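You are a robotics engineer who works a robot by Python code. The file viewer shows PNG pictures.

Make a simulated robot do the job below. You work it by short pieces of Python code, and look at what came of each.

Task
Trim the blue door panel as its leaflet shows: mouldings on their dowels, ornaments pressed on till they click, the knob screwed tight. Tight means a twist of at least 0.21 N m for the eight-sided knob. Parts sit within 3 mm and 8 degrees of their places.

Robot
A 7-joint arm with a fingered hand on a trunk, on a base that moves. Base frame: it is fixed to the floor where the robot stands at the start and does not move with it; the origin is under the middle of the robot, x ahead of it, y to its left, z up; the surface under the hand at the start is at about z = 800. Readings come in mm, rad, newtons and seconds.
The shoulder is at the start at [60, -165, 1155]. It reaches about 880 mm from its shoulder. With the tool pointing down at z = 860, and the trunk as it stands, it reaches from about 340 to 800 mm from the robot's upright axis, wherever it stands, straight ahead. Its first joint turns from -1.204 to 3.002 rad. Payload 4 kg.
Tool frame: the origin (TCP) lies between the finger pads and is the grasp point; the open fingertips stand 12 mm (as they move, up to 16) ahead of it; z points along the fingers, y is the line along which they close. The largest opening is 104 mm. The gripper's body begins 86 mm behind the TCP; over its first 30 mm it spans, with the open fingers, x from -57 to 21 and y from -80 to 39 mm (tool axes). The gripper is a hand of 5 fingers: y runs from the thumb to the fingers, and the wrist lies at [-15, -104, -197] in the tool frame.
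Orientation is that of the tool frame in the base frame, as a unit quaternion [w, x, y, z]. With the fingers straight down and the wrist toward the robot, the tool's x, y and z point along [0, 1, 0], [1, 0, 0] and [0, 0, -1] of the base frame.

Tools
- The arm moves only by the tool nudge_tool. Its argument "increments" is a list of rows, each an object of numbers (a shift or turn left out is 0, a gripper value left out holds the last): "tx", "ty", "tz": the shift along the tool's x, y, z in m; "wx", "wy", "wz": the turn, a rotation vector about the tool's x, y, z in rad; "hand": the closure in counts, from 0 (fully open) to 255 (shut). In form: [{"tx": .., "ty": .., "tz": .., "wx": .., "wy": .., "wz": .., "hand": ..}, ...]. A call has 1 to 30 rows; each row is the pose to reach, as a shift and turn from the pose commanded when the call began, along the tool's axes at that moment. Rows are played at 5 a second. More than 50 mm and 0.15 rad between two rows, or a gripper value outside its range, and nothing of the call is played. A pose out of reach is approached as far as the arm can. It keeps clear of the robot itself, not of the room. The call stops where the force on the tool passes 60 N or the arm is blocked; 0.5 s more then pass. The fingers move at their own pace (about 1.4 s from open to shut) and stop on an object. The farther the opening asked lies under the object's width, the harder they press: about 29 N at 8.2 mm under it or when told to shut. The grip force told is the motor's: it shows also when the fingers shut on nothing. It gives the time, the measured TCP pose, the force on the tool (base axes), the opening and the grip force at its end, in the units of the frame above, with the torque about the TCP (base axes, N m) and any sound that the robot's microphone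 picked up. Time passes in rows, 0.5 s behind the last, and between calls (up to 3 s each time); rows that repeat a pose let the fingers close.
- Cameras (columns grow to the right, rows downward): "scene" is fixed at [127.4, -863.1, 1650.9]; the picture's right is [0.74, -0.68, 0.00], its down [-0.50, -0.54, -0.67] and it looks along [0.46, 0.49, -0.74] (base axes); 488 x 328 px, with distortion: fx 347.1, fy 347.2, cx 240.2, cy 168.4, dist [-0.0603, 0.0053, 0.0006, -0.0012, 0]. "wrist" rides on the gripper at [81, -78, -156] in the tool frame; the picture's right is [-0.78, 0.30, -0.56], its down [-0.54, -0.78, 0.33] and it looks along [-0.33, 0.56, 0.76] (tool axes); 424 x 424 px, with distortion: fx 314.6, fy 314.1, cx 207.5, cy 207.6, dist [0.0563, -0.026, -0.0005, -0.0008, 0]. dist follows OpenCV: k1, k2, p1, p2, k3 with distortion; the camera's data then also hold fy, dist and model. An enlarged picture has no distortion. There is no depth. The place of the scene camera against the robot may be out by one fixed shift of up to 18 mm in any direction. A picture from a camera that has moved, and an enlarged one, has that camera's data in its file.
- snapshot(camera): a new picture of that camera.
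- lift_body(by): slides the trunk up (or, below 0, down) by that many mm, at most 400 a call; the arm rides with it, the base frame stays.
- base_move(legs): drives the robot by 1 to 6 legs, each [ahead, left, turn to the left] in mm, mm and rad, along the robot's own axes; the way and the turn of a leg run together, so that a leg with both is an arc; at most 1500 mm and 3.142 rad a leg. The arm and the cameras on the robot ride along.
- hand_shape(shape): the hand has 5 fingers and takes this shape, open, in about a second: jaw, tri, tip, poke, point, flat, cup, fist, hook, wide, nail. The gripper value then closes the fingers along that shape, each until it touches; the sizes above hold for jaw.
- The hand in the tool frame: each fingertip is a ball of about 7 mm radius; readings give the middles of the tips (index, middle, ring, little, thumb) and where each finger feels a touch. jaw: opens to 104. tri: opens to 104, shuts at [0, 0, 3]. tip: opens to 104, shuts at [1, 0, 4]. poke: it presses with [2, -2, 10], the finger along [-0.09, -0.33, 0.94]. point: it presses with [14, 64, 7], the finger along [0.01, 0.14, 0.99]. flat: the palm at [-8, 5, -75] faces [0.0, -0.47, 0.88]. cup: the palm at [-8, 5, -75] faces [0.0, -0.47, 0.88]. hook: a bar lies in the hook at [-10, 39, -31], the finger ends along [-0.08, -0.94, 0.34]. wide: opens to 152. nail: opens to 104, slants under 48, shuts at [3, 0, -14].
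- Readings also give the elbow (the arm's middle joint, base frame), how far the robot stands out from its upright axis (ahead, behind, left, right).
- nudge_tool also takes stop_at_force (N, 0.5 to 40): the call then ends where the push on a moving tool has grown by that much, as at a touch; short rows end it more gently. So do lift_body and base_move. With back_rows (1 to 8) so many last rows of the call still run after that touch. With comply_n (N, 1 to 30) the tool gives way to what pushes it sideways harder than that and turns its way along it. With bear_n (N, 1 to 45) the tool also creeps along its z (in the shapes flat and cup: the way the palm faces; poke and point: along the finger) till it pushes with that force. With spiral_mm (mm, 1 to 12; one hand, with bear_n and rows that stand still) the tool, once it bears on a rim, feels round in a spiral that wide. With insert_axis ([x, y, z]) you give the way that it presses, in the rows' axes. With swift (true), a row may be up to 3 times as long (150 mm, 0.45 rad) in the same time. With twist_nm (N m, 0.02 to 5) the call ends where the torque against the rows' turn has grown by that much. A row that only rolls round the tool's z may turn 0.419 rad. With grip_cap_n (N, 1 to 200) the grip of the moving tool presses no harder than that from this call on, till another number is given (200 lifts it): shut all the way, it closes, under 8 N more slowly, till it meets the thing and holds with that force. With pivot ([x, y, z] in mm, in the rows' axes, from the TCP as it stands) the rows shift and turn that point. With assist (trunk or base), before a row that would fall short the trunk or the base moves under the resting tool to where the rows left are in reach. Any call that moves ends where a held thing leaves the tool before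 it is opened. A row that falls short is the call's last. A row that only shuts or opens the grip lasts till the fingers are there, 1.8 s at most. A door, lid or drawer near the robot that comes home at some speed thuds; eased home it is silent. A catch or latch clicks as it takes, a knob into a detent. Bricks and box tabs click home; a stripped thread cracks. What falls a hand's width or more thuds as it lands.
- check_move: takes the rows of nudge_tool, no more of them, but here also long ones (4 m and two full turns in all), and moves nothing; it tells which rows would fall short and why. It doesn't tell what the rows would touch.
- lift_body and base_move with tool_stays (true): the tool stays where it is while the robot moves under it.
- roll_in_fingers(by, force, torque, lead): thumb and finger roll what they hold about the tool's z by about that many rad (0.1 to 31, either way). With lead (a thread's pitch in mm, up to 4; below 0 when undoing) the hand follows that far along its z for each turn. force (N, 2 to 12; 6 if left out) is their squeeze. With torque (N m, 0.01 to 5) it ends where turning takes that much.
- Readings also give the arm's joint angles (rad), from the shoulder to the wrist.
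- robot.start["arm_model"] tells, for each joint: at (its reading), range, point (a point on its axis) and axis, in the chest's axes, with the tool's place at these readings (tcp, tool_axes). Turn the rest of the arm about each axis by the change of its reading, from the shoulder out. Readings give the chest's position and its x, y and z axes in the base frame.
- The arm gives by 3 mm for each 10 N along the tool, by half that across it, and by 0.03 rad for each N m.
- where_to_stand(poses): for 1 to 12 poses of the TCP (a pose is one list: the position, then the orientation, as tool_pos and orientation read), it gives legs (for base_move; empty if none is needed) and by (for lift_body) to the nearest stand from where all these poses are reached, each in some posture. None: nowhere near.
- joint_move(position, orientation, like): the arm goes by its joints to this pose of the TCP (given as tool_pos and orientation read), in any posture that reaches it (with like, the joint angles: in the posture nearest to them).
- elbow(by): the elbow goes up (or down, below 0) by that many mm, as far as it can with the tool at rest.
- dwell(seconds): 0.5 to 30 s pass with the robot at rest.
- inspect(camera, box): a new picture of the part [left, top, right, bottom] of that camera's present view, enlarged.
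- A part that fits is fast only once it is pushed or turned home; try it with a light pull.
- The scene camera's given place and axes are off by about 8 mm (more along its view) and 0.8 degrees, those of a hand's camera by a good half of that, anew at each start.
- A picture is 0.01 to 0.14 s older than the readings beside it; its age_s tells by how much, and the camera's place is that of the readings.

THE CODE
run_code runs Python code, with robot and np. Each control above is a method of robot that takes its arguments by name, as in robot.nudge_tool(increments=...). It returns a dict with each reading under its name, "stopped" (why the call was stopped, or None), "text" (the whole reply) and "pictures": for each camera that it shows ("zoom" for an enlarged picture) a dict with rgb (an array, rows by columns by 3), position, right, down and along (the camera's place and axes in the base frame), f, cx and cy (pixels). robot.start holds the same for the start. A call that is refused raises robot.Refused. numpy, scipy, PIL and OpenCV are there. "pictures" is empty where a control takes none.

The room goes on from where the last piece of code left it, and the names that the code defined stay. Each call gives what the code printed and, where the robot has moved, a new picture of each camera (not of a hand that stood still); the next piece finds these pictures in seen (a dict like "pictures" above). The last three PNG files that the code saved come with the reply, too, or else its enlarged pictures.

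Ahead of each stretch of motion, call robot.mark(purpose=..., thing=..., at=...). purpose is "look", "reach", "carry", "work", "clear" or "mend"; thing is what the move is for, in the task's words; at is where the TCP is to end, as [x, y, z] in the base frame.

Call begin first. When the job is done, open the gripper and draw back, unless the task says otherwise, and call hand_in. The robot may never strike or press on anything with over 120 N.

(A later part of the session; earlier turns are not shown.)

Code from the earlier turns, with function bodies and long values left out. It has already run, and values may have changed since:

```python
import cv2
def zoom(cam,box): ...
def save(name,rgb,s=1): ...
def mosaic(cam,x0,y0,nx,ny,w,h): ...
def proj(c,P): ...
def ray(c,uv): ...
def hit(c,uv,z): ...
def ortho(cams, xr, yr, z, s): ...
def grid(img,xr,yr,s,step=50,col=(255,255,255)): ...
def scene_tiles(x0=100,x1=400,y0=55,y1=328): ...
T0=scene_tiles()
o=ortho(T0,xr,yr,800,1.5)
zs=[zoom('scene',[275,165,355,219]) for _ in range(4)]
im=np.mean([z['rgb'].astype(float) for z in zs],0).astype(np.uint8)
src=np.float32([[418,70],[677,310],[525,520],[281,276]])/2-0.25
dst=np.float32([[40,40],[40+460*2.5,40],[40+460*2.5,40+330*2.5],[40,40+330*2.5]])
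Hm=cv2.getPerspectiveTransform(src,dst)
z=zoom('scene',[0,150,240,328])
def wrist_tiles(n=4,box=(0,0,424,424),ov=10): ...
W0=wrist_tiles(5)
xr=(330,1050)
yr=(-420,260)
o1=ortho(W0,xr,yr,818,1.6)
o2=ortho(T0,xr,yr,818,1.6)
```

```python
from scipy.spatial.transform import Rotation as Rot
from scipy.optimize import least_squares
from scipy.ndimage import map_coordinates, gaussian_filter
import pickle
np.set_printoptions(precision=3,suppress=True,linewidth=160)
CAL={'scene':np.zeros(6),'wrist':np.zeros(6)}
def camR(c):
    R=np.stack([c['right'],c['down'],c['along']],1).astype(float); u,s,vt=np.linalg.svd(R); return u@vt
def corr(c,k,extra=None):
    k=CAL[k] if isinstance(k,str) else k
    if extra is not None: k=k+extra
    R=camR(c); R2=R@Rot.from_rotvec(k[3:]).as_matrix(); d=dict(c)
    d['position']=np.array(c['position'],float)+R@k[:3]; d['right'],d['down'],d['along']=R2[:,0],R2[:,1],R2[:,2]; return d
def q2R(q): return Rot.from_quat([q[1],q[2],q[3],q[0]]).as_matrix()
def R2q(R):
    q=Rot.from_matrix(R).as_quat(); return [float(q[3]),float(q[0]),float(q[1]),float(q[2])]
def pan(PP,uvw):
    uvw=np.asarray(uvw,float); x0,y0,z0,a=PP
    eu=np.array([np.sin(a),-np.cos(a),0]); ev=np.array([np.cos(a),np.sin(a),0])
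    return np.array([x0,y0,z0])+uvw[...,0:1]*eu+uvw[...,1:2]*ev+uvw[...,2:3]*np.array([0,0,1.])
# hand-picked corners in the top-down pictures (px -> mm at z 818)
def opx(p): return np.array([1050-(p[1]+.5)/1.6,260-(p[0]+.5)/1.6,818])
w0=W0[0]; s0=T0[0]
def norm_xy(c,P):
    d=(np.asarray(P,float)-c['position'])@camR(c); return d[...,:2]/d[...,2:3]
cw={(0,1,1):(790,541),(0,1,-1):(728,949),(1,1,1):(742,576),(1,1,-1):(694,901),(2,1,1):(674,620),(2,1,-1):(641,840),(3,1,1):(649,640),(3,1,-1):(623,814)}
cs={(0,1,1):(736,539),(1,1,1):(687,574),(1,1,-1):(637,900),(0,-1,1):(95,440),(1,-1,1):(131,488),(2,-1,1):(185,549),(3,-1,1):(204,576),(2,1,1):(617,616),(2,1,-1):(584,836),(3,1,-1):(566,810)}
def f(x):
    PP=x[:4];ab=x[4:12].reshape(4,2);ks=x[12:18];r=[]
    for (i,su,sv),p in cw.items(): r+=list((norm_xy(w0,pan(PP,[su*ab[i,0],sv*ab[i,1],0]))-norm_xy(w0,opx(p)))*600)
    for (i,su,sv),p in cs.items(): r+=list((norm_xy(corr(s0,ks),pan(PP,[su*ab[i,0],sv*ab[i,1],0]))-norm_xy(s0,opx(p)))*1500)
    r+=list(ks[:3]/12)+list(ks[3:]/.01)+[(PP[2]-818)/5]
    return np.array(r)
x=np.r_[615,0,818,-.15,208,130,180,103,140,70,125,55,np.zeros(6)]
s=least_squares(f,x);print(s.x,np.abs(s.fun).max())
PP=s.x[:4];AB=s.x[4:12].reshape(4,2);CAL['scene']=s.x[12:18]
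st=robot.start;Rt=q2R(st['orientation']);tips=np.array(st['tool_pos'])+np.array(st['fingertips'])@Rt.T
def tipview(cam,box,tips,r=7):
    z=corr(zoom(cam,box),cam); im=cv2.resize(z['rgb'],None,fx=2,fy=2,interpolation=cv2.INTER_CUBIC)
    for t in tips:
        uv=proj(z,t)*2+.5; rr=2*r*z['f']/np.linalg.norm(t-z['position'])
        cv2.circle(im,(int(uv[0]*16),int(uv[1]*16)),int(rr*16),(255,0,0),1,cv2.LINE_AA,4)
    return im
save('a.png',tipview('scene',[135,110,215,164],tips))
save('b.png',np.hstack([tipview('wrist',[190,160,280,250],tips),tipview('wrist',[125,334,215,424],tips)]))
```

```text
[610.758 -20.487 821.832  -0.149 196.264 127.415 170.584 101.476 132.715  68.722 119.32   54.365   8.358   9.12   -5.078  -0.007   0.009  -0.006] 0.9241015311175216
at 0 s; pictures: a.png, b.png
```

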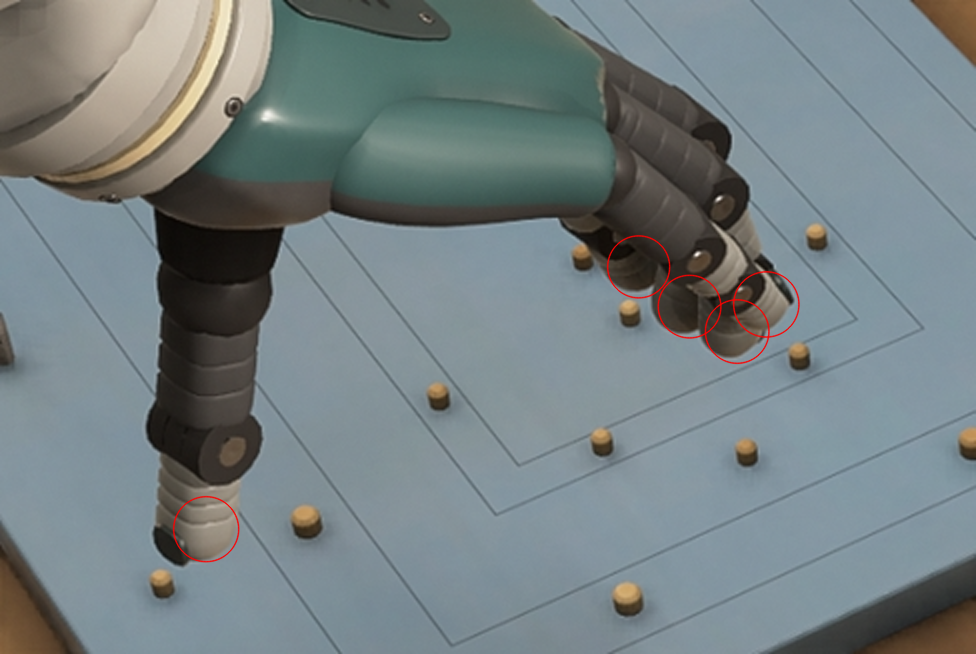

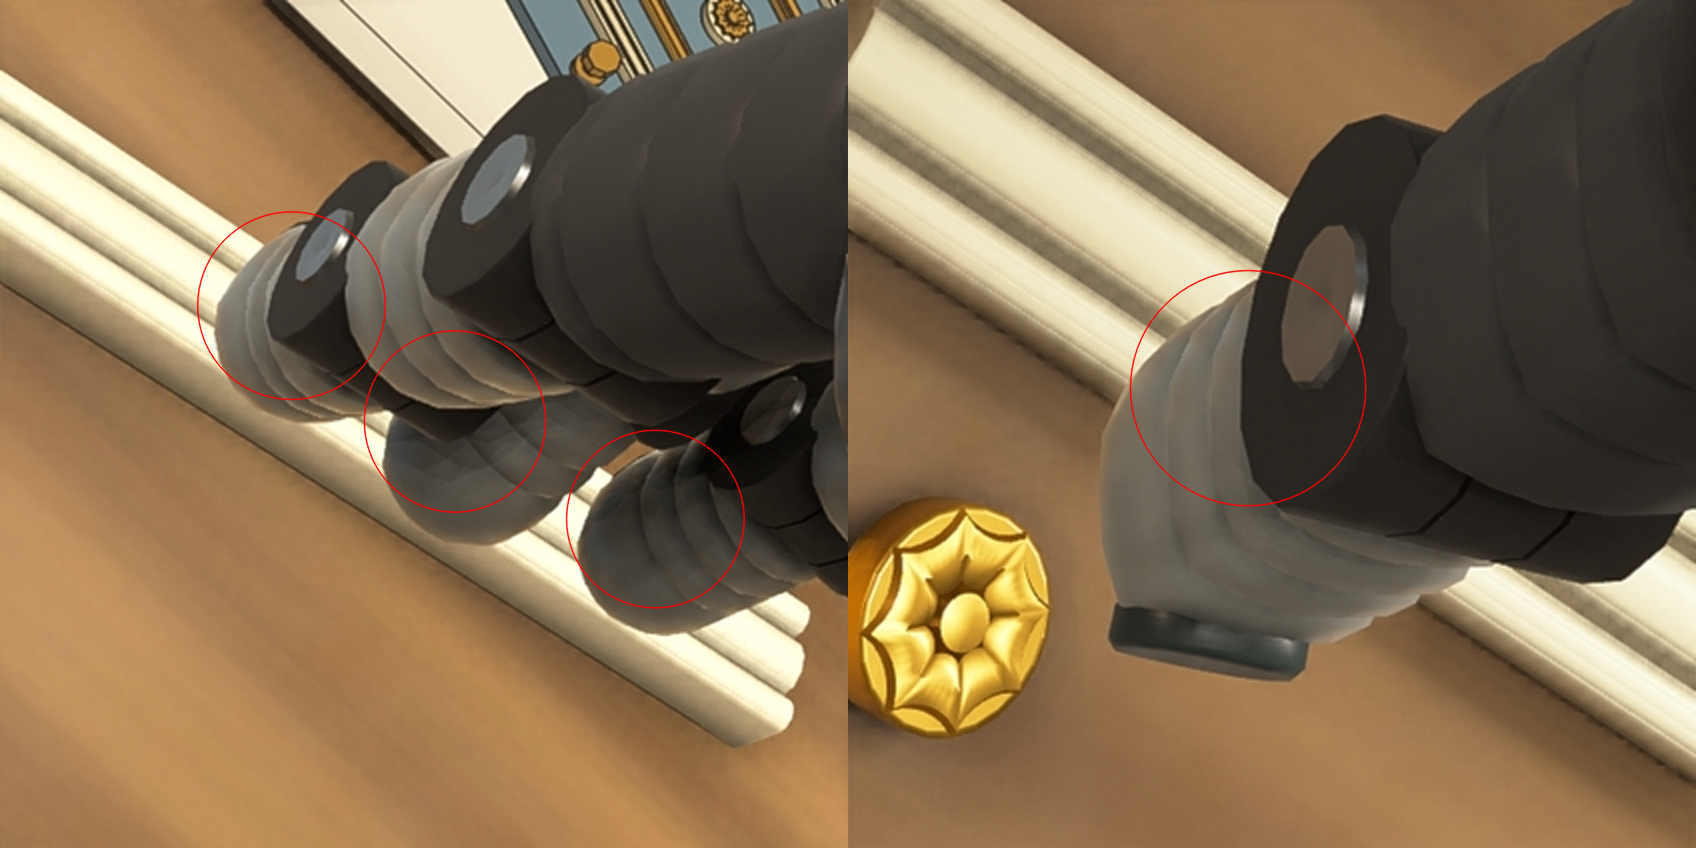

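```python
def gray(c):
    if 'g' not in c: c['g']=gaussian_filter(c['rgb'].astype(float).mean(2),0.7)
    return c['g']
def line_pts(step=4):
    L=[]
    for i in range(4):
        for s_ in(1,-1):
            for t in np.arange(-AB[i,0]+5,AB[i,0]-4,step): L.append((i,1,s_,t))
            for t in np.arange(-AB[i,1]+5,AB[i,1]-4,step): L.append((i,0,s_,t))
    return np.array(L)
def line_uv(L,AB,dt=0):
    i=L[:,0].astype(int);ax=L[:,1].astype(int);c=L[:,2]*AB[i,ax];t=L[:,3]+dt
    return np.stack([np.where(ax==0,c,t),np.where(ax==0,t,c),0*t],1)
def find_lines(tiles,k,extra=None,rng=2.5,step=3):
    L=line_pts(step);P=pan(PP,line_uv(L,AB));P2=pan(PP,line_uv(L,AB,1.));out=[]
    for c0 in tiles:
        c=corr(c0,k,extra);g=gray(c0);h,w=g.shape;uv=proj(c,P);d=proj(c,P2)-uv
        dep=(P-c['position'])@c['along']
        ok=(dep>20)&(uv[:,0]>12)&(uv[:,0]<w-13)&(uv[:,1]>12)&(uv[:,1]<h-13)
        for j in np.where(ok)[0]:
            t=d[j]/np.linalg.norm(d[j]);n=np.array([-t[1],t[0]]);pm=c['f']/dep[j]
            R=max(4,rng*pm);wd=max(3,0.8*pm);ss=np.arange(-R-wd,R+wd+.01,.25)
            pts=uv[j]+ss[:,None,None]*n+np.arange(-3,4)[None,:,None]*t
            if pts.min()<0 or pts[...,0].max()>w-1 or pts[...,1].max()>h-1: continue
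            pr=map_coordinates(g,[pts[...,1],pts[...,0]],order=1).mean(1);m=int(wd*4)
            sc=np.minimum(pr[:-2*m],pr[2*m:])-pr[m:-m];b=sc.argmax()
            if sc[b]<4 or b==0 or b==len(sc)-1 or abs(pr[b]-pr[b+2*m])>0.35*sc[b]+1.5: continue
            okc=True
            for e in(b,b+2*m):
                q=pts[e,3];col=c0['rgb'][int(q[1]),int(q[0])].astype(int)
                if col[2]<col[0]+8: okc=False
            if not okc: continue
            seg=np.linspace(pr[b],pr[b+2*m],2*m+1)-pr[b:b+2*m+1];seg=np.clip(seg-.3*seg.max(),0,None)
            q=uv[j]+n*(ss[b:b+2*m+1]@seg/seg.sum())
            out.append(np.r_[L[j],(q[0]-c0['cx'])/c0['f'],(q[1]-c0['cy'])/c0['f']])
    return np.array(out).reshape(-1,6)
VIEWS=[]
def addview(tiles,k,rng=2.5,name=''):
    v={'k':k,'cam':{a:b for a,b in tiles[0].items() if a not in('rgb','g')},'obs':find_lines(tiles,k,rng=rng),'e':np.zeros(6),'name':name};VIEWS.append(v);return v
def lineres(v,PP,AB,k,e):
    c=corr(v['cam'],k,e);o=v['obs'];R=camR(c)
    d=np.c_[o[:,4:6],np.ones(len(o))]@R.T;t=(PP[2]-c['position'][2])/d[:,2];X=c['position']+d*t[:,None]-PP[:3]
    a=PP[3];u=X@[np.sin(a),-np.cos(a),0];vv=X@[np.cos(a),np.sin(a),0];ax=o[:,1].astype(int)
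    return np.where(ax==0,u,vv)-o[:,2]*AB[o[:,0].astype(int),ax]
EXTRA=[]
SIG_E=np.r_[.25,.25,.25,.0008,.0008,.0008]
def BA(verbose=True):
    global PP,AB
    wv=[v for v in VIEWS if v['k']=='wrist']
    def f(x):
        P=x[:4];ab=x[4:12].reshape(4,2);K={'scene':x[12:18],'wrist':x[18:24]};r=[];j=0
        for v in VIEWS:
            e=np.zeros(6)
            if v['k']=='wrist': e=x[24+6*j:30+6*j];j+=1;r.append(e/SIG_E)
            q=lineres(v,P,ab,K[v['k']],e)/.1;q=np.sign(q)*np.sqrt(2*np.log1p(q*q/2));r.append(q*min(1,np.sqrt(60/max(1,len(q)))))
        r+=[K['scene'][:3]/12,K['scene'][3:]/.01,K['wrist'][:3]/3,K['wrist'][3:]/.005,[(P[2]-818)/8]]
        for g in EXTRA: r.append(g(P,ab,K))
        return np.concatenate(r)
    x=np.r_[PP,AB.ravel(),CAL['scene'],CAL['wrist'],np.concatenate([v['e'] for v in wv])]
    s=least_squares(f,x,x_scale='jac');x=s.x
    PP=x[:4];AB=x[4:12].reshape(4,2);CAL['scene']=x[12:18];CAL['wrist']=x[18:24]
    for j,v in enumerate(wv): v['e']=x[24+6*j:30+6*j]
    if verbose:
        sd=np.sqrt(np.diag(np.linalg.inv(s.jac.T@s.jac)))
        print('PP',PP,np.degrees(PP[3]),'sd',sd[:4]);print('AB',AB.ravel())
        print('scene',CAL['scene']*[1,1,1,1e3,1e3,1e3],'wrist',CAL['wrist']*[1,1,1,1e3,1e3,1e3],'sd',sd[18:24]*[1,1,1,1e3,1e3,1e3])
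        for v in VIEWS:
            q=lineres(v,PP,AB,CAL[v['k']],v['e']);print(v['k'],v['name'],len(q),'mad %.3f'%np.median(np.abs(q)),v['e']*[1,1,1,1e3,1e3,1e3])
addview(T0,'scene');addview(W0,'wrist');BA()
```

```text
PP [608.658 -21.484 825.245  -0.15 ] -8.593777194289085 sd [4.437 4.139 4.966 0.004]
AB [194.187 126.07  168.676 100.443 131.367  68.028 117.624  54.023]
scene [ 0.384  8.862  1.303 -5.064 13.073 -7.928] wrist [-0.443 -0.166  0.472  1.014 -1.224  0.197] sd [2.867 2.93  2.823 2.688 1.945 3.366]
scene  1033 mad 0.065 [0. 0. 0. 0. 0. 0.]
wrist  521 mad 0.013 [-0.003 -0.001  0.003  0.026 -0.031  0.005]
at 0 s; pictures: none, as the robot has not moved
```

```python
def C(tiles,k): return [corr(t,k) for t in tiles]
xr=(290,1060);yr=(-800,260)
o=ortho(C(T0,'scene'),xr,yr,PP[2]-3,1.5)
save('a.png',grid(o,xr,yr,1.5))
z=zoom('scene',[330,150,488,328]);save('b.png',z['rgb'],2)
AM=robot.start['arm_model'];Q0=np.array(AM['at']);QR=np.array(AM['range']);JP=np.array(AM['point']);JA=np.array(AM['axis']);JA/=np.linalg.norm(JA,axis=1)[:,None]
R0=np.array(AM['tool_axes']).T;P0=np.array(AM['tcp'])
def fk(q,full=False):
    R=np.eye(3);t=np.zeros(3);pts=[];axs=[]
    for i in range(7):
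        p=R@JP[i]+t;a=R@JA[i];pts.append(p);axs.append(a)
        Ri=Rot.from_rotvec(a*(q[i]-Q0[i])).as_matrix();R=Ri@R;t=Ri@(t-p)+p
    if full: return R@P0+t,R@R0,np.array(pts),np.array(axs)
    return R@P0+t,R@R0
print(fk(Q0));print(np.linalg.norm(JP[3]-JP[1]),np.linalg.norm(JP[5]-JP[3]),np.linalg.norm(JP[6]-JP[5]),R0.T@(JP[5]-P0),R0.T@(JP[6]-P0),R0.T@JA[6])
```

```text
(array([ 436.4, -275.5, -126.7]), array([[-0.   ,  1.   ,  0.001],
       [ 1.   ,  0.   , -0.006],
       [-0.006,  0.001, -1.   ]]))
340.63790159053053 320.68832220709254 54.90118395808966 [ -15.032 -104.448 -197.254] [ -15.084  -71.405 -153.409] [0.    0.602 0.799]
at 0 s; pictures: a.png, b.png
```

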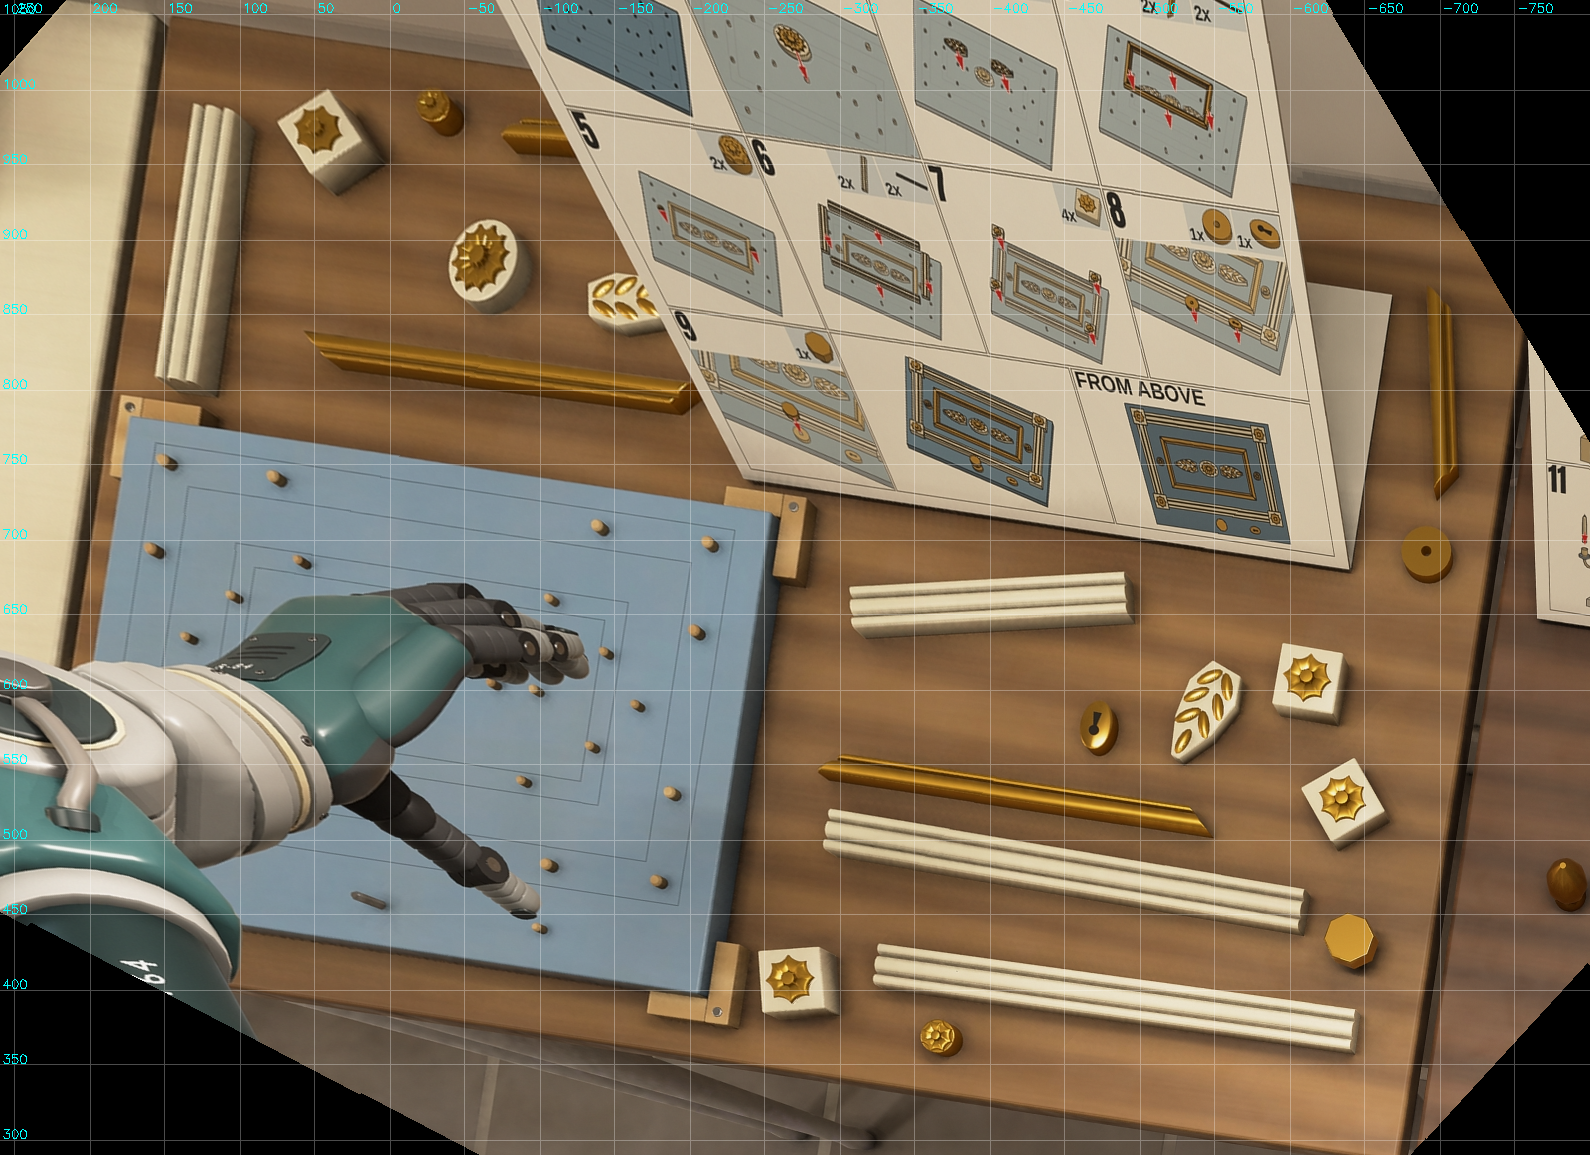

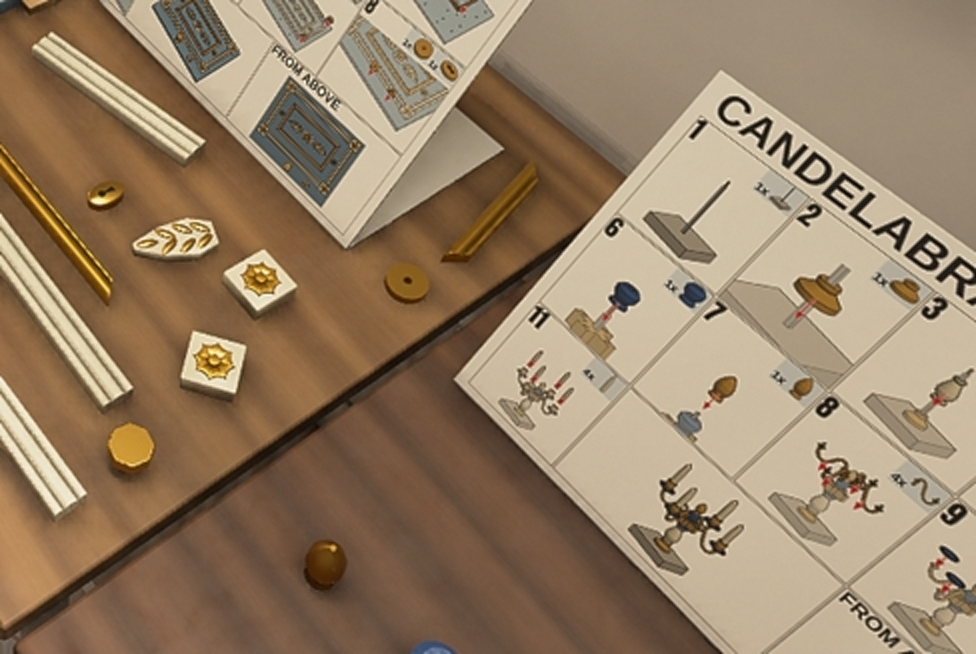

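```python
def topan(P,PP_=None):
    p=PP if PP_ is None else PP_
    X=np.asarray(P,float)-p[:3];a=p[3]
    return np.stack([X@[np.sin(a),-np.cos(a),0],X@[np.cos(a),np.sin(a),0],X[...,2]],-1)
zc=corr(z,'scene');ZT=PP[2]-18
def px(p,s=2): return (np.array(p,float)+.5)/s-.5
def on_u(c,uv,u):
    d=ray(c,uv);a=topan(c['position']);b=topan(c['position']+d)-a;return a+b*(u-a[0])/b[0]
br=topan(hit(zc,px((347,248)),ZT));bk=topan(hit(zc,px((503,150)),ZT));cl=topan(hit(zc,px((456,379)),ZT))
print('leaflet bottom right',br,'foot back',bk,'cand bottom left',cl,'cand top left',on_u(zc,px((720,71)),cl[0]))
z1=corr(zoom('scene',[240,55,400,225]),'scene')
bl=topan(hit(z1,np.array([97.,160]),ZT));print('bl',bl,'top right',on_u(z1,np.array([373.,153]),br[0]),'top left',on_u(z1,np.array([172.,13]),bl[0]))
for n,p in dict(tableedge_far=(590,207),gs_near=(443,259),gs_far=(533,165),washer=(407,283)).items(): print(n,topan(hit(zc,px(p),ZT+8)))
def po(p,s=1.5): return np.array([1060-(p[1]+.5)/s,260-(p[0]+.5)/s,PP[2]-3])
for n,p in dict(ws_far=(205,243),blk_far=(325,135),ros_far=(436,108),med=(485,262),gl_far=(505,372),ws_near=(990,602),gl_near=(1015,793),wl1=(1065,867),wl2=(1115,995),blk1=(793,980),ros_near=(938,1036),esc=(1099,727),leaf=(1207,710),blk2=(1310,680),blk3=(1343,799),knob=(1349,939),washer=(1426,552),gs=(1440,390),tab_far=(165,18),tab_near=(700,1050)).items(): print(n,po(p)[:2].round(),topan(po(p))[:2].round())
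zz=zoom('scene',[195,30,275,84]);save('a.png',zz['rgb'],2)
zz=zoom('wrist',[150,0,260,110]);save('b.png',zz['rgb'],2)
```

```text
leaflet bottom right [594.316 173.997 -18.   ] foot back [595.495 359.313 -18.   ] cand bottom left [726.142 160.675 -18.   ] cand top left [726.142 304.304 241.88 ]
bl [180.357 174.12  -18.   ] top right [594.316 321.146 241.618] top left [180.357 317.906 240.03 ]
tableedge_far [680.318 366.901 -10.   ]
gs_near [648.017 226.182 -10.   ]
gs_far [624.023 361.515 -10.   ]
washer [647.924 185.661 -10.   ]
ws_far [898. 123.] [-186.  264.]
blk_far [970.  43.] [-118.  347.]
ros_far [988. -31.] [-47. 376.]
med [885. -64.] [  0. 280.]
gl_far [812. -77.] [ 25. 209.]
ws_near [ 658. -400.] [367. 106.]
gl_near [ 531. -417.] [403. -18.]
wl1 [ 482. -450.] [443. -61.]
wl2 [ 396. -484.] [ 489. -141.]
blk1 [ 406. -269.] [ 275. -163.]
ros_near [ 369. -366.] [ 376. -186.]
esc [ 575. -473.] [451.  34.]
leaf [ 586. -545.] [521.  56.]
blk2 [ 606. -614.] [586.  86.]
blk3 [ 527. -636.] [619.  11.]
knob [ 434. -640.] [637. -81.]
washer [ 692. -691.] [650. 182.]
gs [ 800. -700.] [643. 290.]
tab_far [1048.  150.] [-235.  409.]
tab_near [ 360. -207.] [ 221. -218.]
at 0 s; pictures: a.png, b.png
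```

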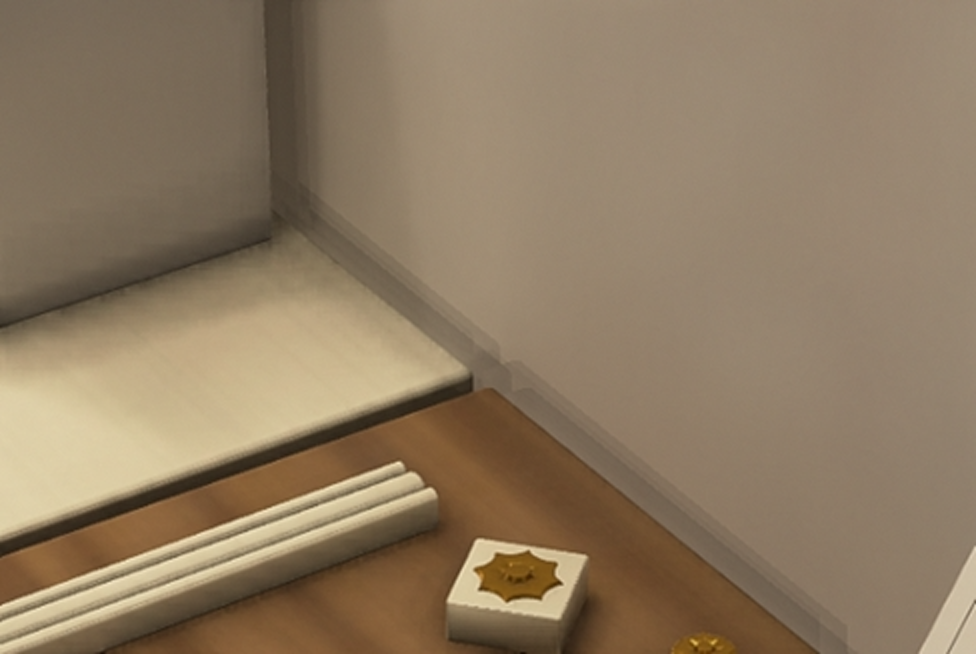

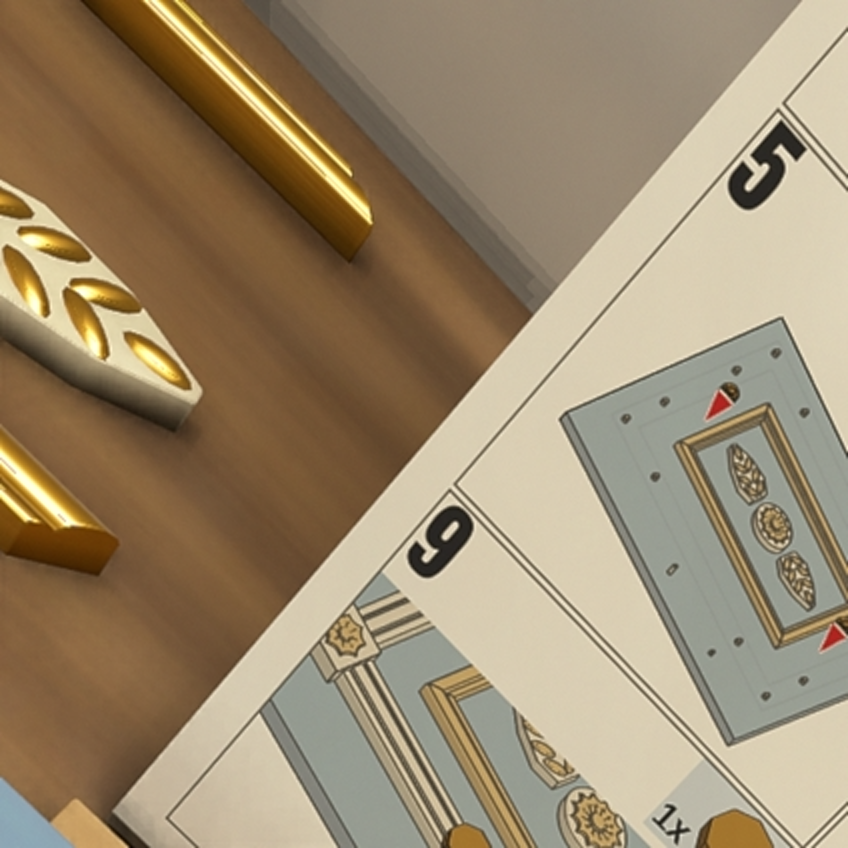

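```python
zb=corr(zoom('scene',[0,150,240,328]),'scene')
print('leg',topan(hit(zb,px((597,270)),0)),topan(hit(zb,px((572,230)),0)))
for h in (150,200,250,300):
    print(h,[hit(zb,px(p),h)[:2].round() for p in [(190,443),(370,340),(440,365),(522,490),(500,580),(400,650),(250,490),(312,595),(230,650)]])
zb2=zoom('scene',[0,0,244,164]);save('a.png',zb2['rgb'],2)
zb2=zoom('scene',[0,164,244,328]);save('b.png',zb2['rgb'],2)
def Rtool(yaw,tilt_y=0,tilt_x=0):
    # yaw (deg) against the panel: 0 = fingers away from robot
    R=Rot.from_euler('z',PP[3]+np.radians(yaw)).as_matrix()@np.array([[0,1,0],[1,0,0],[0,0,-1.]])
    return R@Rot.from_euler('y',tilt_y,degrees=True).as_matrix()@Rot.from_euler('x',tilt_x,degrees=True).as_matrix()
def pose(u,v,w,yaw,ty=0): return list(map(float,pan(PP,[u,v,w])))+R2q(Rtool(yaw,ty))
r=robot.where_to_stand(poses=[pose(0,280,-8,85),pose(0,0,10,0),pose(100,270,-8,8),pose(521,56,-8,70),pose(75,370,-8,0),pose(0,-61,10,0),pose(-186,264,-8,90)]);print(r['text'])
```

```text
leg [-233.61  -175.151 -825.245] [-325.093 -177.414 -825.245]
150 [array([-83., 261.]), array([152., 246.]), array([204., 148.]), array([195., -76.]), array([ 120., -155.]), array([  -3., -148.]), array([-52., 150.]), array([-50., -23.]), array([-145.,  -18.])]
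200 [array([-76., 223.]), array([151., 209.]), array([201., 114.]), array([ 193., -103.]), array([ 120., -179.]), array([   1., -172.]), array([-46., 116.]), array([-45., -51.]), array([-136.,  -47.])]
250 [array([-69., 186.]), array([150., 171.]), array([198.,  80.]), array([ 191., -129.]), array([ 120., -203.]), array([   5., -196.]), array([-40.,  82.]), array([-39., -79.]), array([-127.,  -75.])]
300 [array([-62., 148.]), array([149., 134.]), array([196.,  46.]), array([ 188., -156.]), array([ 120., -227.]), array([   9., -220.]), array([-34.,  48.]), array([ -33., -107.]), array([-118., -103.])]
legs: [[300.0, -75.0, 0.0], [0.0, 0.0, 0.262]]
by: 0.0
at 0 s; pictures: scene, wrist, a.png, b.png
```

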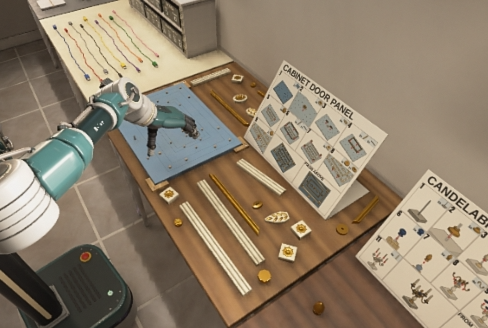

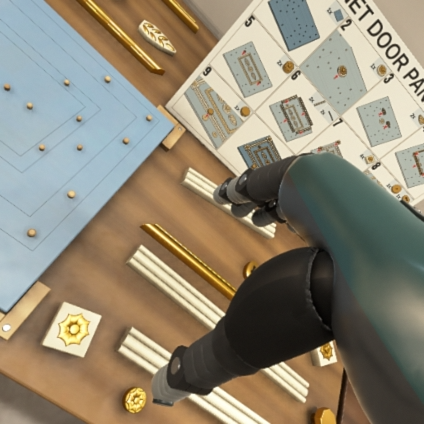

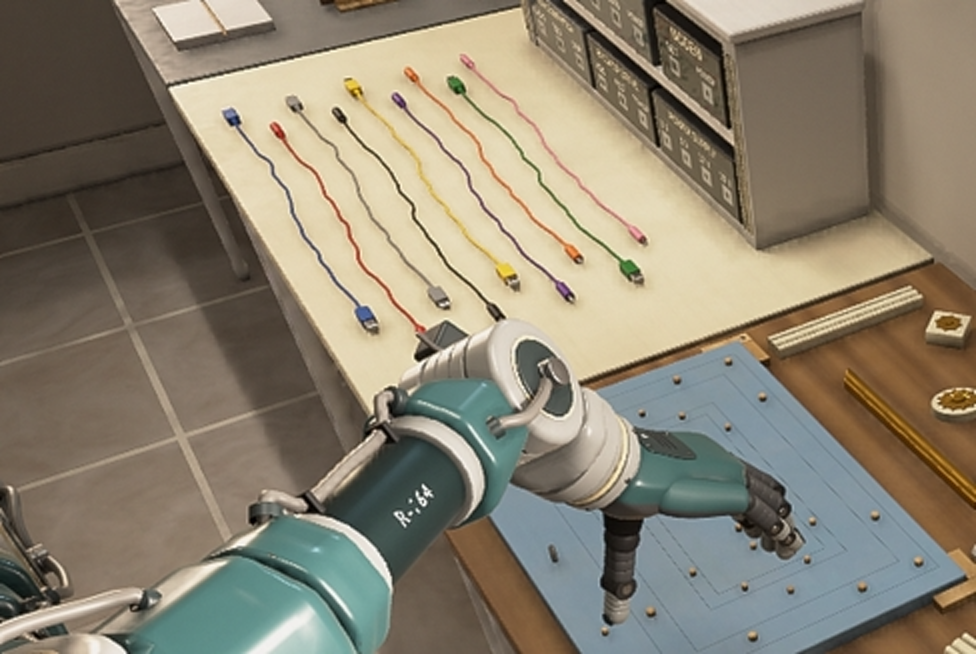

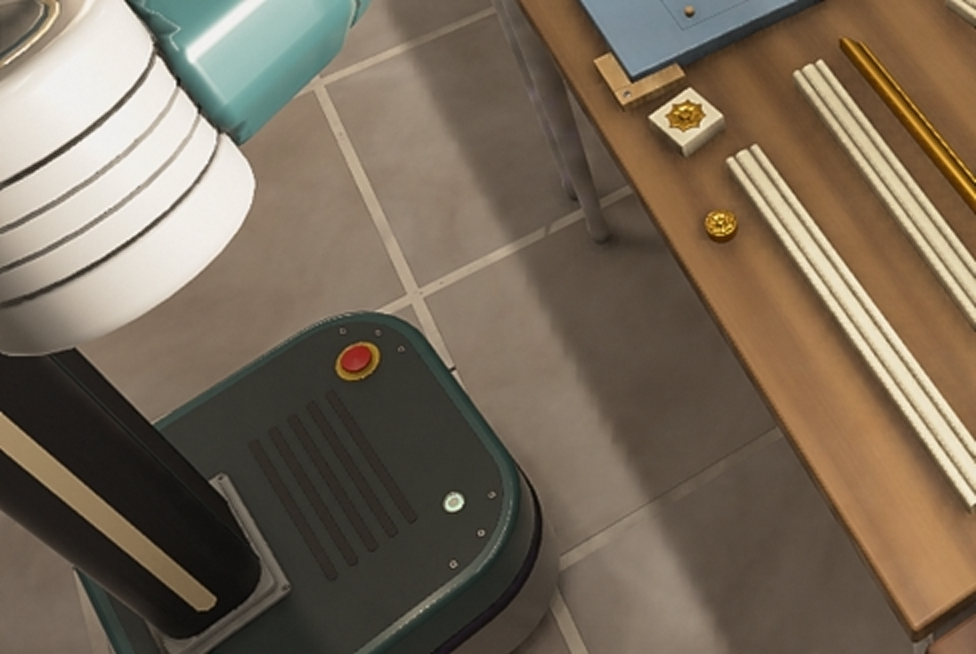

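```python
def rodr(a,t):
    K=np.array([[0,-a[2],a[1]],[a[2],0,-a[0]],[-a[1],a[0],0]]);return np.eye(3)+np.sin(t)*K+(1-np.cos(t))*K@K
def fk(q,full=False):
    R=np.eye(3);t=np.zeros(3);pts=[];axs=[]
    for i in range(7):
        p=R@JP[i]+t;a=R@JA[i];pts.append(p);axs.append(a)
        Ri=rodr(a,q[i]-Q0[i]);R=Ri@R;t=Ri@(t-p)+p
    if full: return R@P0+t,R@R0,np.array(pts),np.array(axs)
    return R@P0+t,R@R0
QM=QR.mean(1);QH=(QR[:,1]-QR[:,0])/2
def ik(p,R,q,it=40,null=.15):
    q=q.copy()
    for k in range(it):
        pc,Rc,pts,axs=fk(q,True);e=np.r_[(p-pc)/300,Rot.from_matrix(R@Rc.T).as_rotvec()]
        J=np.vstack([np.cross(axs,pc-pts).T/300,axs.T]);Ji=J.T@np.linalg.inv(J@J.T+1e-4*np.eye(6))
        g=-((q-QM)/QH)**5*null*(k<it-6)
        dq=Ji@e+(np.eye(7)-Ji@J)@g;n=np.abs(dq).max()
        q=np.clip(q+dq*min(1,.35/max(n,1e-9)),QR[:,0]+.02,QR[:,1]-.02)
    pc,Rc=fk(q);return q,np.linalg.norm(p-pc)+300*np.linalg.norm(Rot.from_matrix(R@Rc.T).as_rotvec())
def chest_of(us,vs,hd,dz=0):
    a=PP[3]+np.radians(hd);Rb=Rot.from_euler('z',a).as_matrix();s=pan(PP,[us,vs,0]);s[2]=1156+dz
    return s-Rb@np.array([58.6,-160.9,0]),Rb
KP=dict(med=(0,280,-8,85,0),medp=(0,0,10,0,0),lf=(100,270,-8,9,0),lr=(521,56,-8,70,0),lrp=(-70,0,10,0,0),glf=(25,209,-8,0,0),gln=(403,-18,-8,0,0),glnp=(0,-61,10,0,0),gsf=(75,370,-8,0,0),gsfp=(124,0,10,90,0),gsr=(645,250,-8,100,30),gsrp=(-124,-40,10,90,30),rf=(-47,372,-8,30,0),rn=(376,-186,-8,60,0),rp=(-150,0,10,0,0),wsf=(-186,240,-8,90,0),wsp=(-181,-25,10,90,0),wsp2=(181,-25,10,90,0),wsn=(367,106,-8,10,0),wl1=(443,-61,-8,0,0),wl2=(489,-141,-8,0,0),wlp=(0,-113,10,0,0),bf=(-118,347,-8,45,0),b1=(275,-163,-8,100,0),b2=(586,86,-8,0,0),b3=(619,11,-8,40,0),bp=(-181,-113,15,90,0),bp2=(-181,113,15,0,0),wash=(650,182,-8,0,0),esc=(451,34,-8,90,0),escp=(108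,-155,10,0,0),knob=(637,-81,0,0,0),knobp=(0,-155,30,60,0))
def evalstand(us,vs,hd,dz,keys=None,pr=True):
    c,Rb=chest_of(us,vs,hd,dz);out={}
    for n,(u,v,w,yaw,ty) in KP.items():
        if keys and n not in keys: continue
        q,e=ik(Rb.T@(pan(PP,[u,v,w])-c),Rb.T@Rtool(yaw,ty),Q0)
        pts=fk(q,True)[2];m=np.minimum(q-QR[:,0],QR[:,1]-q);out[n]=(e,m.min(),m.argmin())
        if pr: print('%5s e%5.0f margin %.2f j%d'%(n,e,m.min(),m.argmin()+1),q.round(2),'elb',topan(Rb@pts[3]+c).round(),'wr',pts[5].round())
    if pr: print('base',c,topan(c))
    return out
_=evalstand(160,-310,30,0)
```

```text
med e  255 margin 0.02 j1 [-1.13  2.34  0.68  1.03  2.84 -0.76 -1.46] elb [248.   6. 423.] wr [ 598. -410.   10.]
 medp e    6 margin 0.02 j1 [-1.13  2.45  0.54  2.39  0.68 -1.28  2.46] elb [216.  11. 431.] wr [ 310. -138. -121.]
   lf e    0 margin 0.06 j1 [-1.09  2.28  0.3   1.55  0.96 -0.41  1.59] elb [276.  -2. 419.] wr [ 488. -376. -142.]
   lr e    0 margin 0.40 j3 [ 1.99  1.99 -2.17  1.02  2.19 -1.39 -1.76] elb [ 489. -244.  271.] wr [ 125. -735. -141.]
  lrp e   83 margin 0.02 j1 [-1.13  2.55  0.7   2.26  0.84 -1.3   2.46] elb [182.  12. 441.] wr [356. -97. -96.]
  glf e    3 margin 0.02 j1 [-1.13  2.39  0.44  1.75  0.87 -0.74  1.96] elb [238.   8. 424.] wr [ 478. -264. -140.]
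  gln e    0 margin 0.31 j2 [ 1.03  2.25 -1.93  2.15  0.32 -0.28  1.43] elb [ 486. -324.  430.] wr [  92. -478. -142.]
 glnp e   74 margin 0.02 j1 [-1.13  2.55  0.56  2.49  0.69 -1.42  2.69] elb [184.  12. 439.] wr [ 276. -115. -112.]
  gsf e  161 margin 0.02 j1 [-1.13  2.53  0.28  1.07  1.75 -0.35  1.11] elb [193.  13. 435.] wr [ 599. -388.  -53.]
 gsfp e    0 margin 0.38 j4 [ 0.47  1.72 -0.99  2.13  2.01 -0.57 -0.98] elb [ 456. -145.  367.] wr [ 306. -383. -123.]
  gsr e  374 margin 0.02 j4 [ 1.65  1.15 -0.63  0.06  0.71 -1.94 -2.2 ] elb [349. -28. 360.] wr [ 340. -758.   40.]
 gsrp e  140 margin 0.02 j1 [-1.13  2.41  0.69  1.79  2.84 -0.51 -0.96] elb [227.   9. 429.] wr [ 494. -196.  -81.]
   rf e  280 margin 0.02 j1 [-1.13  2.55  0.52  0.93  2.34 -0.32  0.06] elb [184.  12. 439.] wr [ 633. -358.   17.]
   rn e    0 margin 0.38 j4 [ 0.05  2.15 -1.88  2.13  0.98  0.83 -0.14] elb [ 423. -176.  502.] wr [ -25. -475. -141.]
   rp e  206 margin 0.02 j1 [-1.13  2.55  0.86  2.1   0.96 -1.34  2.43] elb [180.  11. 444.] wr [409. -79. -56.]
  wsf e  325 margin 0.02 j1 [-1.13  2.55  0.75  1.02  2.84 -0.64 -1.26] elb [181.  11. 442.] wr [ 637. -296.   45.]
  wsp e   73 margin 0.02 j1 [-1.13  2.55  0.67  1.97  1.04 -0.21  0.77] elb [182.  12. 441.] wr [ 445. -127.  -97.]
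 wsp2 e    0 margin 0.36 j4 [ 0.89  1.86 -1.48  2.16  2.15 -0.61 -1.24] elb [ 477. -197.  384.] wr [ 256. -420. -123.]
  wsn e    0 margin 0.61 j2 [ 0.61  1.96 -1.44  1.88  0.78 -0.18  1.11] elb [ 470. -202.  423.] wr [ 212. -527. -142.]
  wl1 e    0 margin 0.18 j2 [ 1.09  2.39 -2.04  2.11  0.45 -0.14  1.19] elb [ 479. -372.  434.] wr [  35. -491. -142.]
  wl2 e    0 margin 0.03 j2 [ 1.03  2.53 -2.19  2.05  0.8   0.12  0.72] elb [ 459. -411.  460.] wr [ -58. -491. -141.]
  wlp e  225 margin 0.02 j1 [-1.13  2.55  0.63  2.49  0.73 -1.59  2.84] elb [183.  12. 440.] wr [ 279. -103. -100.]
   bf e  328 margin 0.02 j1 [-1.13  2.55  0.64  0.93  2.51 -0.37 -0.31] elb [183.  12. 440.] wr [ 639. -338.   41.]
   b1 e    0 margin 0.24 j4 [ 1.19  2.27 -2.    2.27  2.14 -0.8  -1.77] elb [ 492. -342.  400.] wr [ 107. -437. -141.]
   b2 e    0 margin 0.63 j2 [-0.05  1.94 -1.45  1.31  1.11  0.53  1.17] elb [ 437. -142.  436.] wr [  91. -689. -142.]
   b3 e    0 margin 0.38 j2 [ 2.1   2.18 -1.95  0.91  1.94 -1.35 -1.48] elb [ 486. -296.  234.] wr [   7. -752. -141.]
   bp e  108 margin 0.02 j1 [-1.13  2.55  0.75  2.2   0.58 -0.45  1.3 ] elb [181.  11. 442.] wr [375. -91. -85.]
  bp2 e  215 margin 0.02 j1 [-1.13  2.55  0.83  1.75  1.05 -1.12  2.12] elb [181.  11. 443.] wr [ 509. -125.  -40.]
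 wash e   61 margin 0.02 j5 [-0.24  1.51 -0.61  0.44  2.84 -0.79 -1.11] elb [ 449. -134.  297.] wr [ 141. -793. -140.]
  esc e    0 margin 0.50 j3 [ 1.64  1.94 -2.06  1.28  2.33 -1.33 -1.94] elb [ 493. -239.  315.] wr [ 172. -683. -141.]
 escp e  303 margin 0.02 j4 [-0.19  1.36 -0.91  2.49 -0.16 -1.83  1.87] elb [ 447. -149.  244.] wr [ 159. -218. -220.]
 knob e    0 margin 0.46 j3 [ 0.27  2.   -2.1   1.43  1.3   0.86  0.84] elb [ 456. -190.  451.] wr [ -80. -649. -134.]
knobp e  222 margin 0.02 j4 [-0.09  1.22 -0.55  2.49  0.42 -1.23  0.79] elb [ 431. -147.  204.] wr [ 241. -211. -161.]
base [ 164.948   -4.952 1156.   ] [  49.957 -441.199  330.755]
at 0 s; pictures: none, as the robot has not moved
```

```python
SH=JP[1].copy();WR=JP[5].copy();WT=R0.T@(WR-P0)
def dec3(R,a1,a2,a3):
    # R = r(a1,t1) r(a2,t2) r(a3,t3)
    p=a3;q=R@a3;d=a1@a2;al=(d*(a2@p)-a1@q)/(d*d-1);be=(d*(a1@q)-a2@p)/(d*d-1);cr=np.cross(a1,a2)
    g2=(1-al*al-be*be-2*al*be*d)/(cr@cr)
    if g2<0: return []
    def sp(a,u,v):
        u=u-a*(a@u);v=v-a*(a@v);return np.arctan2(a@np.cross(u,v),u@v)
    o=[]
    for g in(np.sqrt(g2),-np.sqrt(g2)):
        z=al*a1+be*a2+g*cr;t2=sp(a2,p,z);t1=sp(a1,z,q);R3=(rodr(a1,t1)@rodr(a2,t2)).T@R;o.append(np.array([t1,t2,sp(a3,a2,R3@a2)]))
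    return o
_q4=np.linspace(0.2,2.513,200);_w=np.array([rodr(JA[3],t-Q0[3])@(WR-JP[3])+JP[3]-SH for t in _q4]);_d=np.linalg.norm(_w,axis=1);_i=_d.argmax();_q4=_q4[_i:];_d=_d[_i:]
print('reach',_d.max(),_d.min(),_q4[0])
def wrap(q,i): return (q-QM[i]+np.pi)%(2*np.pi)-np.pi+QM[i]
def ikall(p,R,n=36):
    W=p+R@WT-SH;d=np.linalg.norm(W)
    if d>_d.max() or d<_d.min(): return []
    q4=np.interp(-d,-_d,_q4);R4=rodr(JA[3],q4-Q0[3]);w0=R4@(WR-JP[3])+JP[3]-SH
    a=W/d;b=w0/np.linalg.norm(w0);ax=np.cross(b,a);Ra=rodr(ax/np.linalg.norm(ax),np.arccos(np.clip(a@b,-1,1)));S=[]
    for ps in np.arange(n)*2*np.pi/n:
        Rs=rodr(a,ps)@Ra
        for t in dec3(Rs,*JA[:3]):
            qa=wrap(t+Q0[:3],slice(0,3))
            if (qa<QR[:3,0]).any() or (qa>QR[:3,1]).any(): continue
            for t2 in dec3((Rs@R4).T@R@R0.T,*JA[4:]):
                qb=wrap(t2+Q0[4:],slice(4,7))
                if (qb<QR[4:,0]).any() or (qb>QR[4:,1]).any(): continue
                S.append((np.r_[qa,q4,qb],Rs@(JP[3]-SH)+SH))
    return S
def marg(q): return np.minimum(q-QR[:,0],QR[:,1]-q)
def evalstand(us,vs,hd,dz,keys=None,pr=True):
    c,Rb=chest_of(us,vs,hd,dz);out={}
    for n,(u,v,w,yaw,ty) in KP.items():
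        if keys and n not in keys: continue
        p=Rb.T@(pan(PP,[u,v,w])-c);R=Rb.T@Rtool(yaw,ty);S=[s for s in ikall(p,R) if s[0][4]>-0.6 and topan(Rb@s[1]+c)[2]>150 and abs(s[0][2])<2.0]
        d=np.linalg.norm(p+R@WT-SH)
        if not S:
            out[n]=-1
            if pr: print('%5s none d=%.0f'%(n,d))
            continue
        q,e=max(S,key=lambda s:np.sort(marg(s[0]))[:3]@[1,.3,.1]);m=marg(q);out[n]=m.min()
        if pr: print('%5s d=%.0f n%2d margin %.2f j%d'%(n,d,len(S),m.min(),m.argmin()+1),q.round(2),'elb',topan(Rb@e+c).round(),'wr',(p+R@WT).round())
    if pr: print('base',c,topan(c))
    return out
_=evalstand(160,-310,30,0)
```

```text
reach 660.811434054618 242.8249281321352 0.2
  med d=615 n20 margin 0.84 j4 [ 1.14  0.82 -1.18  0.87  1.89 -1.1  -1.12] elb [251.   4. 236.] wr [ 602. -412. -142.]
 medp d=280 n 4 margin 0.12 j4 [ 1.03  1.04 -1.48  2.39  0.49 -1.7   1.85] elb [325. -27. 237.] wr [ 309. -138. -124.]
   lf d=501 n14 margin 0.97 j4 [ 1.1   1.18 -1.37  1.55  0.86 -0.9   0.98] elb [360. -41. 269.] wr [ 488. -376. -142.]
   lr d=595 n16 margin 0.77 j2 [ 0.36  1.8  -1.53  1.02  0.13  1.18  0.89] elb [ 460. -159.  386.] wr [ 125. -735. -142.]
  lrp d=322 n 3 margin 0.27 j4 [ 1.39  0.78 -1.83  2.25  0.66 -1.67  2.08] elb [231.  20. 282.] wr [ 344.  -78. -124.]
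  glf d=454 n 6 margin 0.76 j6 [ 0.98  1.05 -1.23  1.75  0.63 -1.25  1.34] elb [328. -30. 234.] wr [ 478. -264. -142.]
  gln d=349 n19 margin 0.36 j4 [2.45 0.86 1.97 2.15 2.14 0.94 0.32] elb [323. -55. 488.] wr [  92. -478. -142.]
 glnp none d=239
  gsf d=597 n17 margin 0.98 j4 [ 1.24  0.88 -1.43  1.01  0.96 -0.88  0.88] elb [265.   6. 259.] wr [ 592. -388. -142.]
 gsfp d=355 n13 margin 0.38 j4 [ 1.02  1.69 -1.49  2.13  1.92 -0.65 -0.93] elb [ 463. -155.  345.] wr [ 306. -383. -124.]
  gsr none d=910
 gsrp d=450 n 4 margin 0.75 j4 [ 1.04  0.91 -1.34  1.77  1.92 -0.94 -0.31] elb [286. -13. 223.] wr [ 479. -196. -157.]
   rf d=632 n26 margin 0.69 j4 [ 1.23  0.62 -1.27  0.72  1.25 -0.78  0.11] elb [181.  18. 240.] wr [ 648. -338. -142.]
   rn d=355 n12 margin 0.38 j4 [ 2.27  1.02  1.76  2.13  1.35  1.3  -0.36] elb [358. -52. 433.] wr [ -25. -475. -142.]
   rp d=380 n 5 margin 0.45 j6 [ 1.59  0.49 -1.99  2.04  0.84 -1.56  2.21] elb [130.  29. 329.] wr [ 384.   -8. -124.]
  wsf d=631 n25 margin 0.70 j4 [ 1.26  0.46 -1.35  0.73  1.87 -1.   -0.99] elb [127.  17. 242.] wr [ 669. -234. -142.]
  wsp d=402 n 5 margin 0.56 j4 [ 1.21  0.8  -1.52  1.96  1.16 -0.83  0.16] elb [241.   9. 245.] wr [ 437. -106. -124.]
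 wsp2 d=348 n13 margin 0.36 j4 [ 0.03  2.   -0.86  2.16 -0.32  0.39  1.33] elb [ 428. -144.  461.] wr [ 256. -420. -124.]
  wsn d=421 n21 margin 0.60 j2 [ 0.53  1.96 -1.39  1.88  0.66 -0.16  1.26] elb [ 465. -196.  430.] wr [ 212. -527. -142.]
  wl1 d=360 n14 margin 0.40 j4 [2.16 0.89 1.93 2.11 2.08 1.24 0.45] elb [313. -25. 438.] wr [  35. -491. -142.]
  wl2 d=378 n 9 margin 0.47 j4 [2.13 1.09 1.76 2.05 1.96 1.42 0.39] elb [368. -50. 404.] wr [ -58. -491. -142.]
  wlp none d=212
   bf d=640 n25 margin 0.59 j4 [ 1.26  0.5  -1.31  0.63  1.45 -0.78 -0.21] elb [138.  18. 243.] wr [ 670. -290. -142.]
   b1 d=314 n13 margin 0.24 j4 [ 0.13  2.15 -1.47  2.27  0.13  0.49  0.34] elb [ 425. -181.  502.] wr [ 107. -437. -142.]
   b2 d=547 n25 margin 0.63 j2 [ 0.15  1.93 -1.54  1.31  0.95  0.47  1.25] elb [ 448. -160.  433.] wr [  91. -689. -142.]
   b3 d=610 n19 margin 0.76 j6 [-0.12  1.76 -1.7   0.91  0.94  1.24  0.85] elb [ 451. -139.  378.] wr [   7. -752. -142.]
   bp d=339 n 4 margin 0.33 j4 [ 1.02  0.73 -1.38  2.19  0.9  -1.04  0.41] elb [230.  -5. 196.] wr [ 361.  -62. -119.]
  bp2 d=471 n 5 margin 0.61 j3 [ 1.59  0.49 -1.95  1.68  0.89 -1.35  1.91] elb [132.  29. 330.] wr [ 497.  -38. -119.]
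 wash d=652 n27 margin 0.42 j4 [-0.12  1.52 -0.79  0.45 -0.09  0.78  2.01] elb [ 449. -132.  300.] wr [ 142. -792. -142.]
  esc d=553 n18 margin 0.70 j2 [ 0.33  1.86 -1.38  1.28 -0.11  1.14  0.8 ] elb [ 458. -164.  408.] wr [ 172. -683. -142.]
 escp none d=139
 knob d=525 n12 margin 0.70 j1 [2.27 1.26 1.61 1.43 1.79 1.29 0.83] elb [412. -88. 387.] wr [ -80. -649. -134.]
knobp none d=168
base [ 164.948   -4.952 1156.   ] [  49.957 -441.199  330.755]
at 0 s; pictures: none, as the robot has not moved
```

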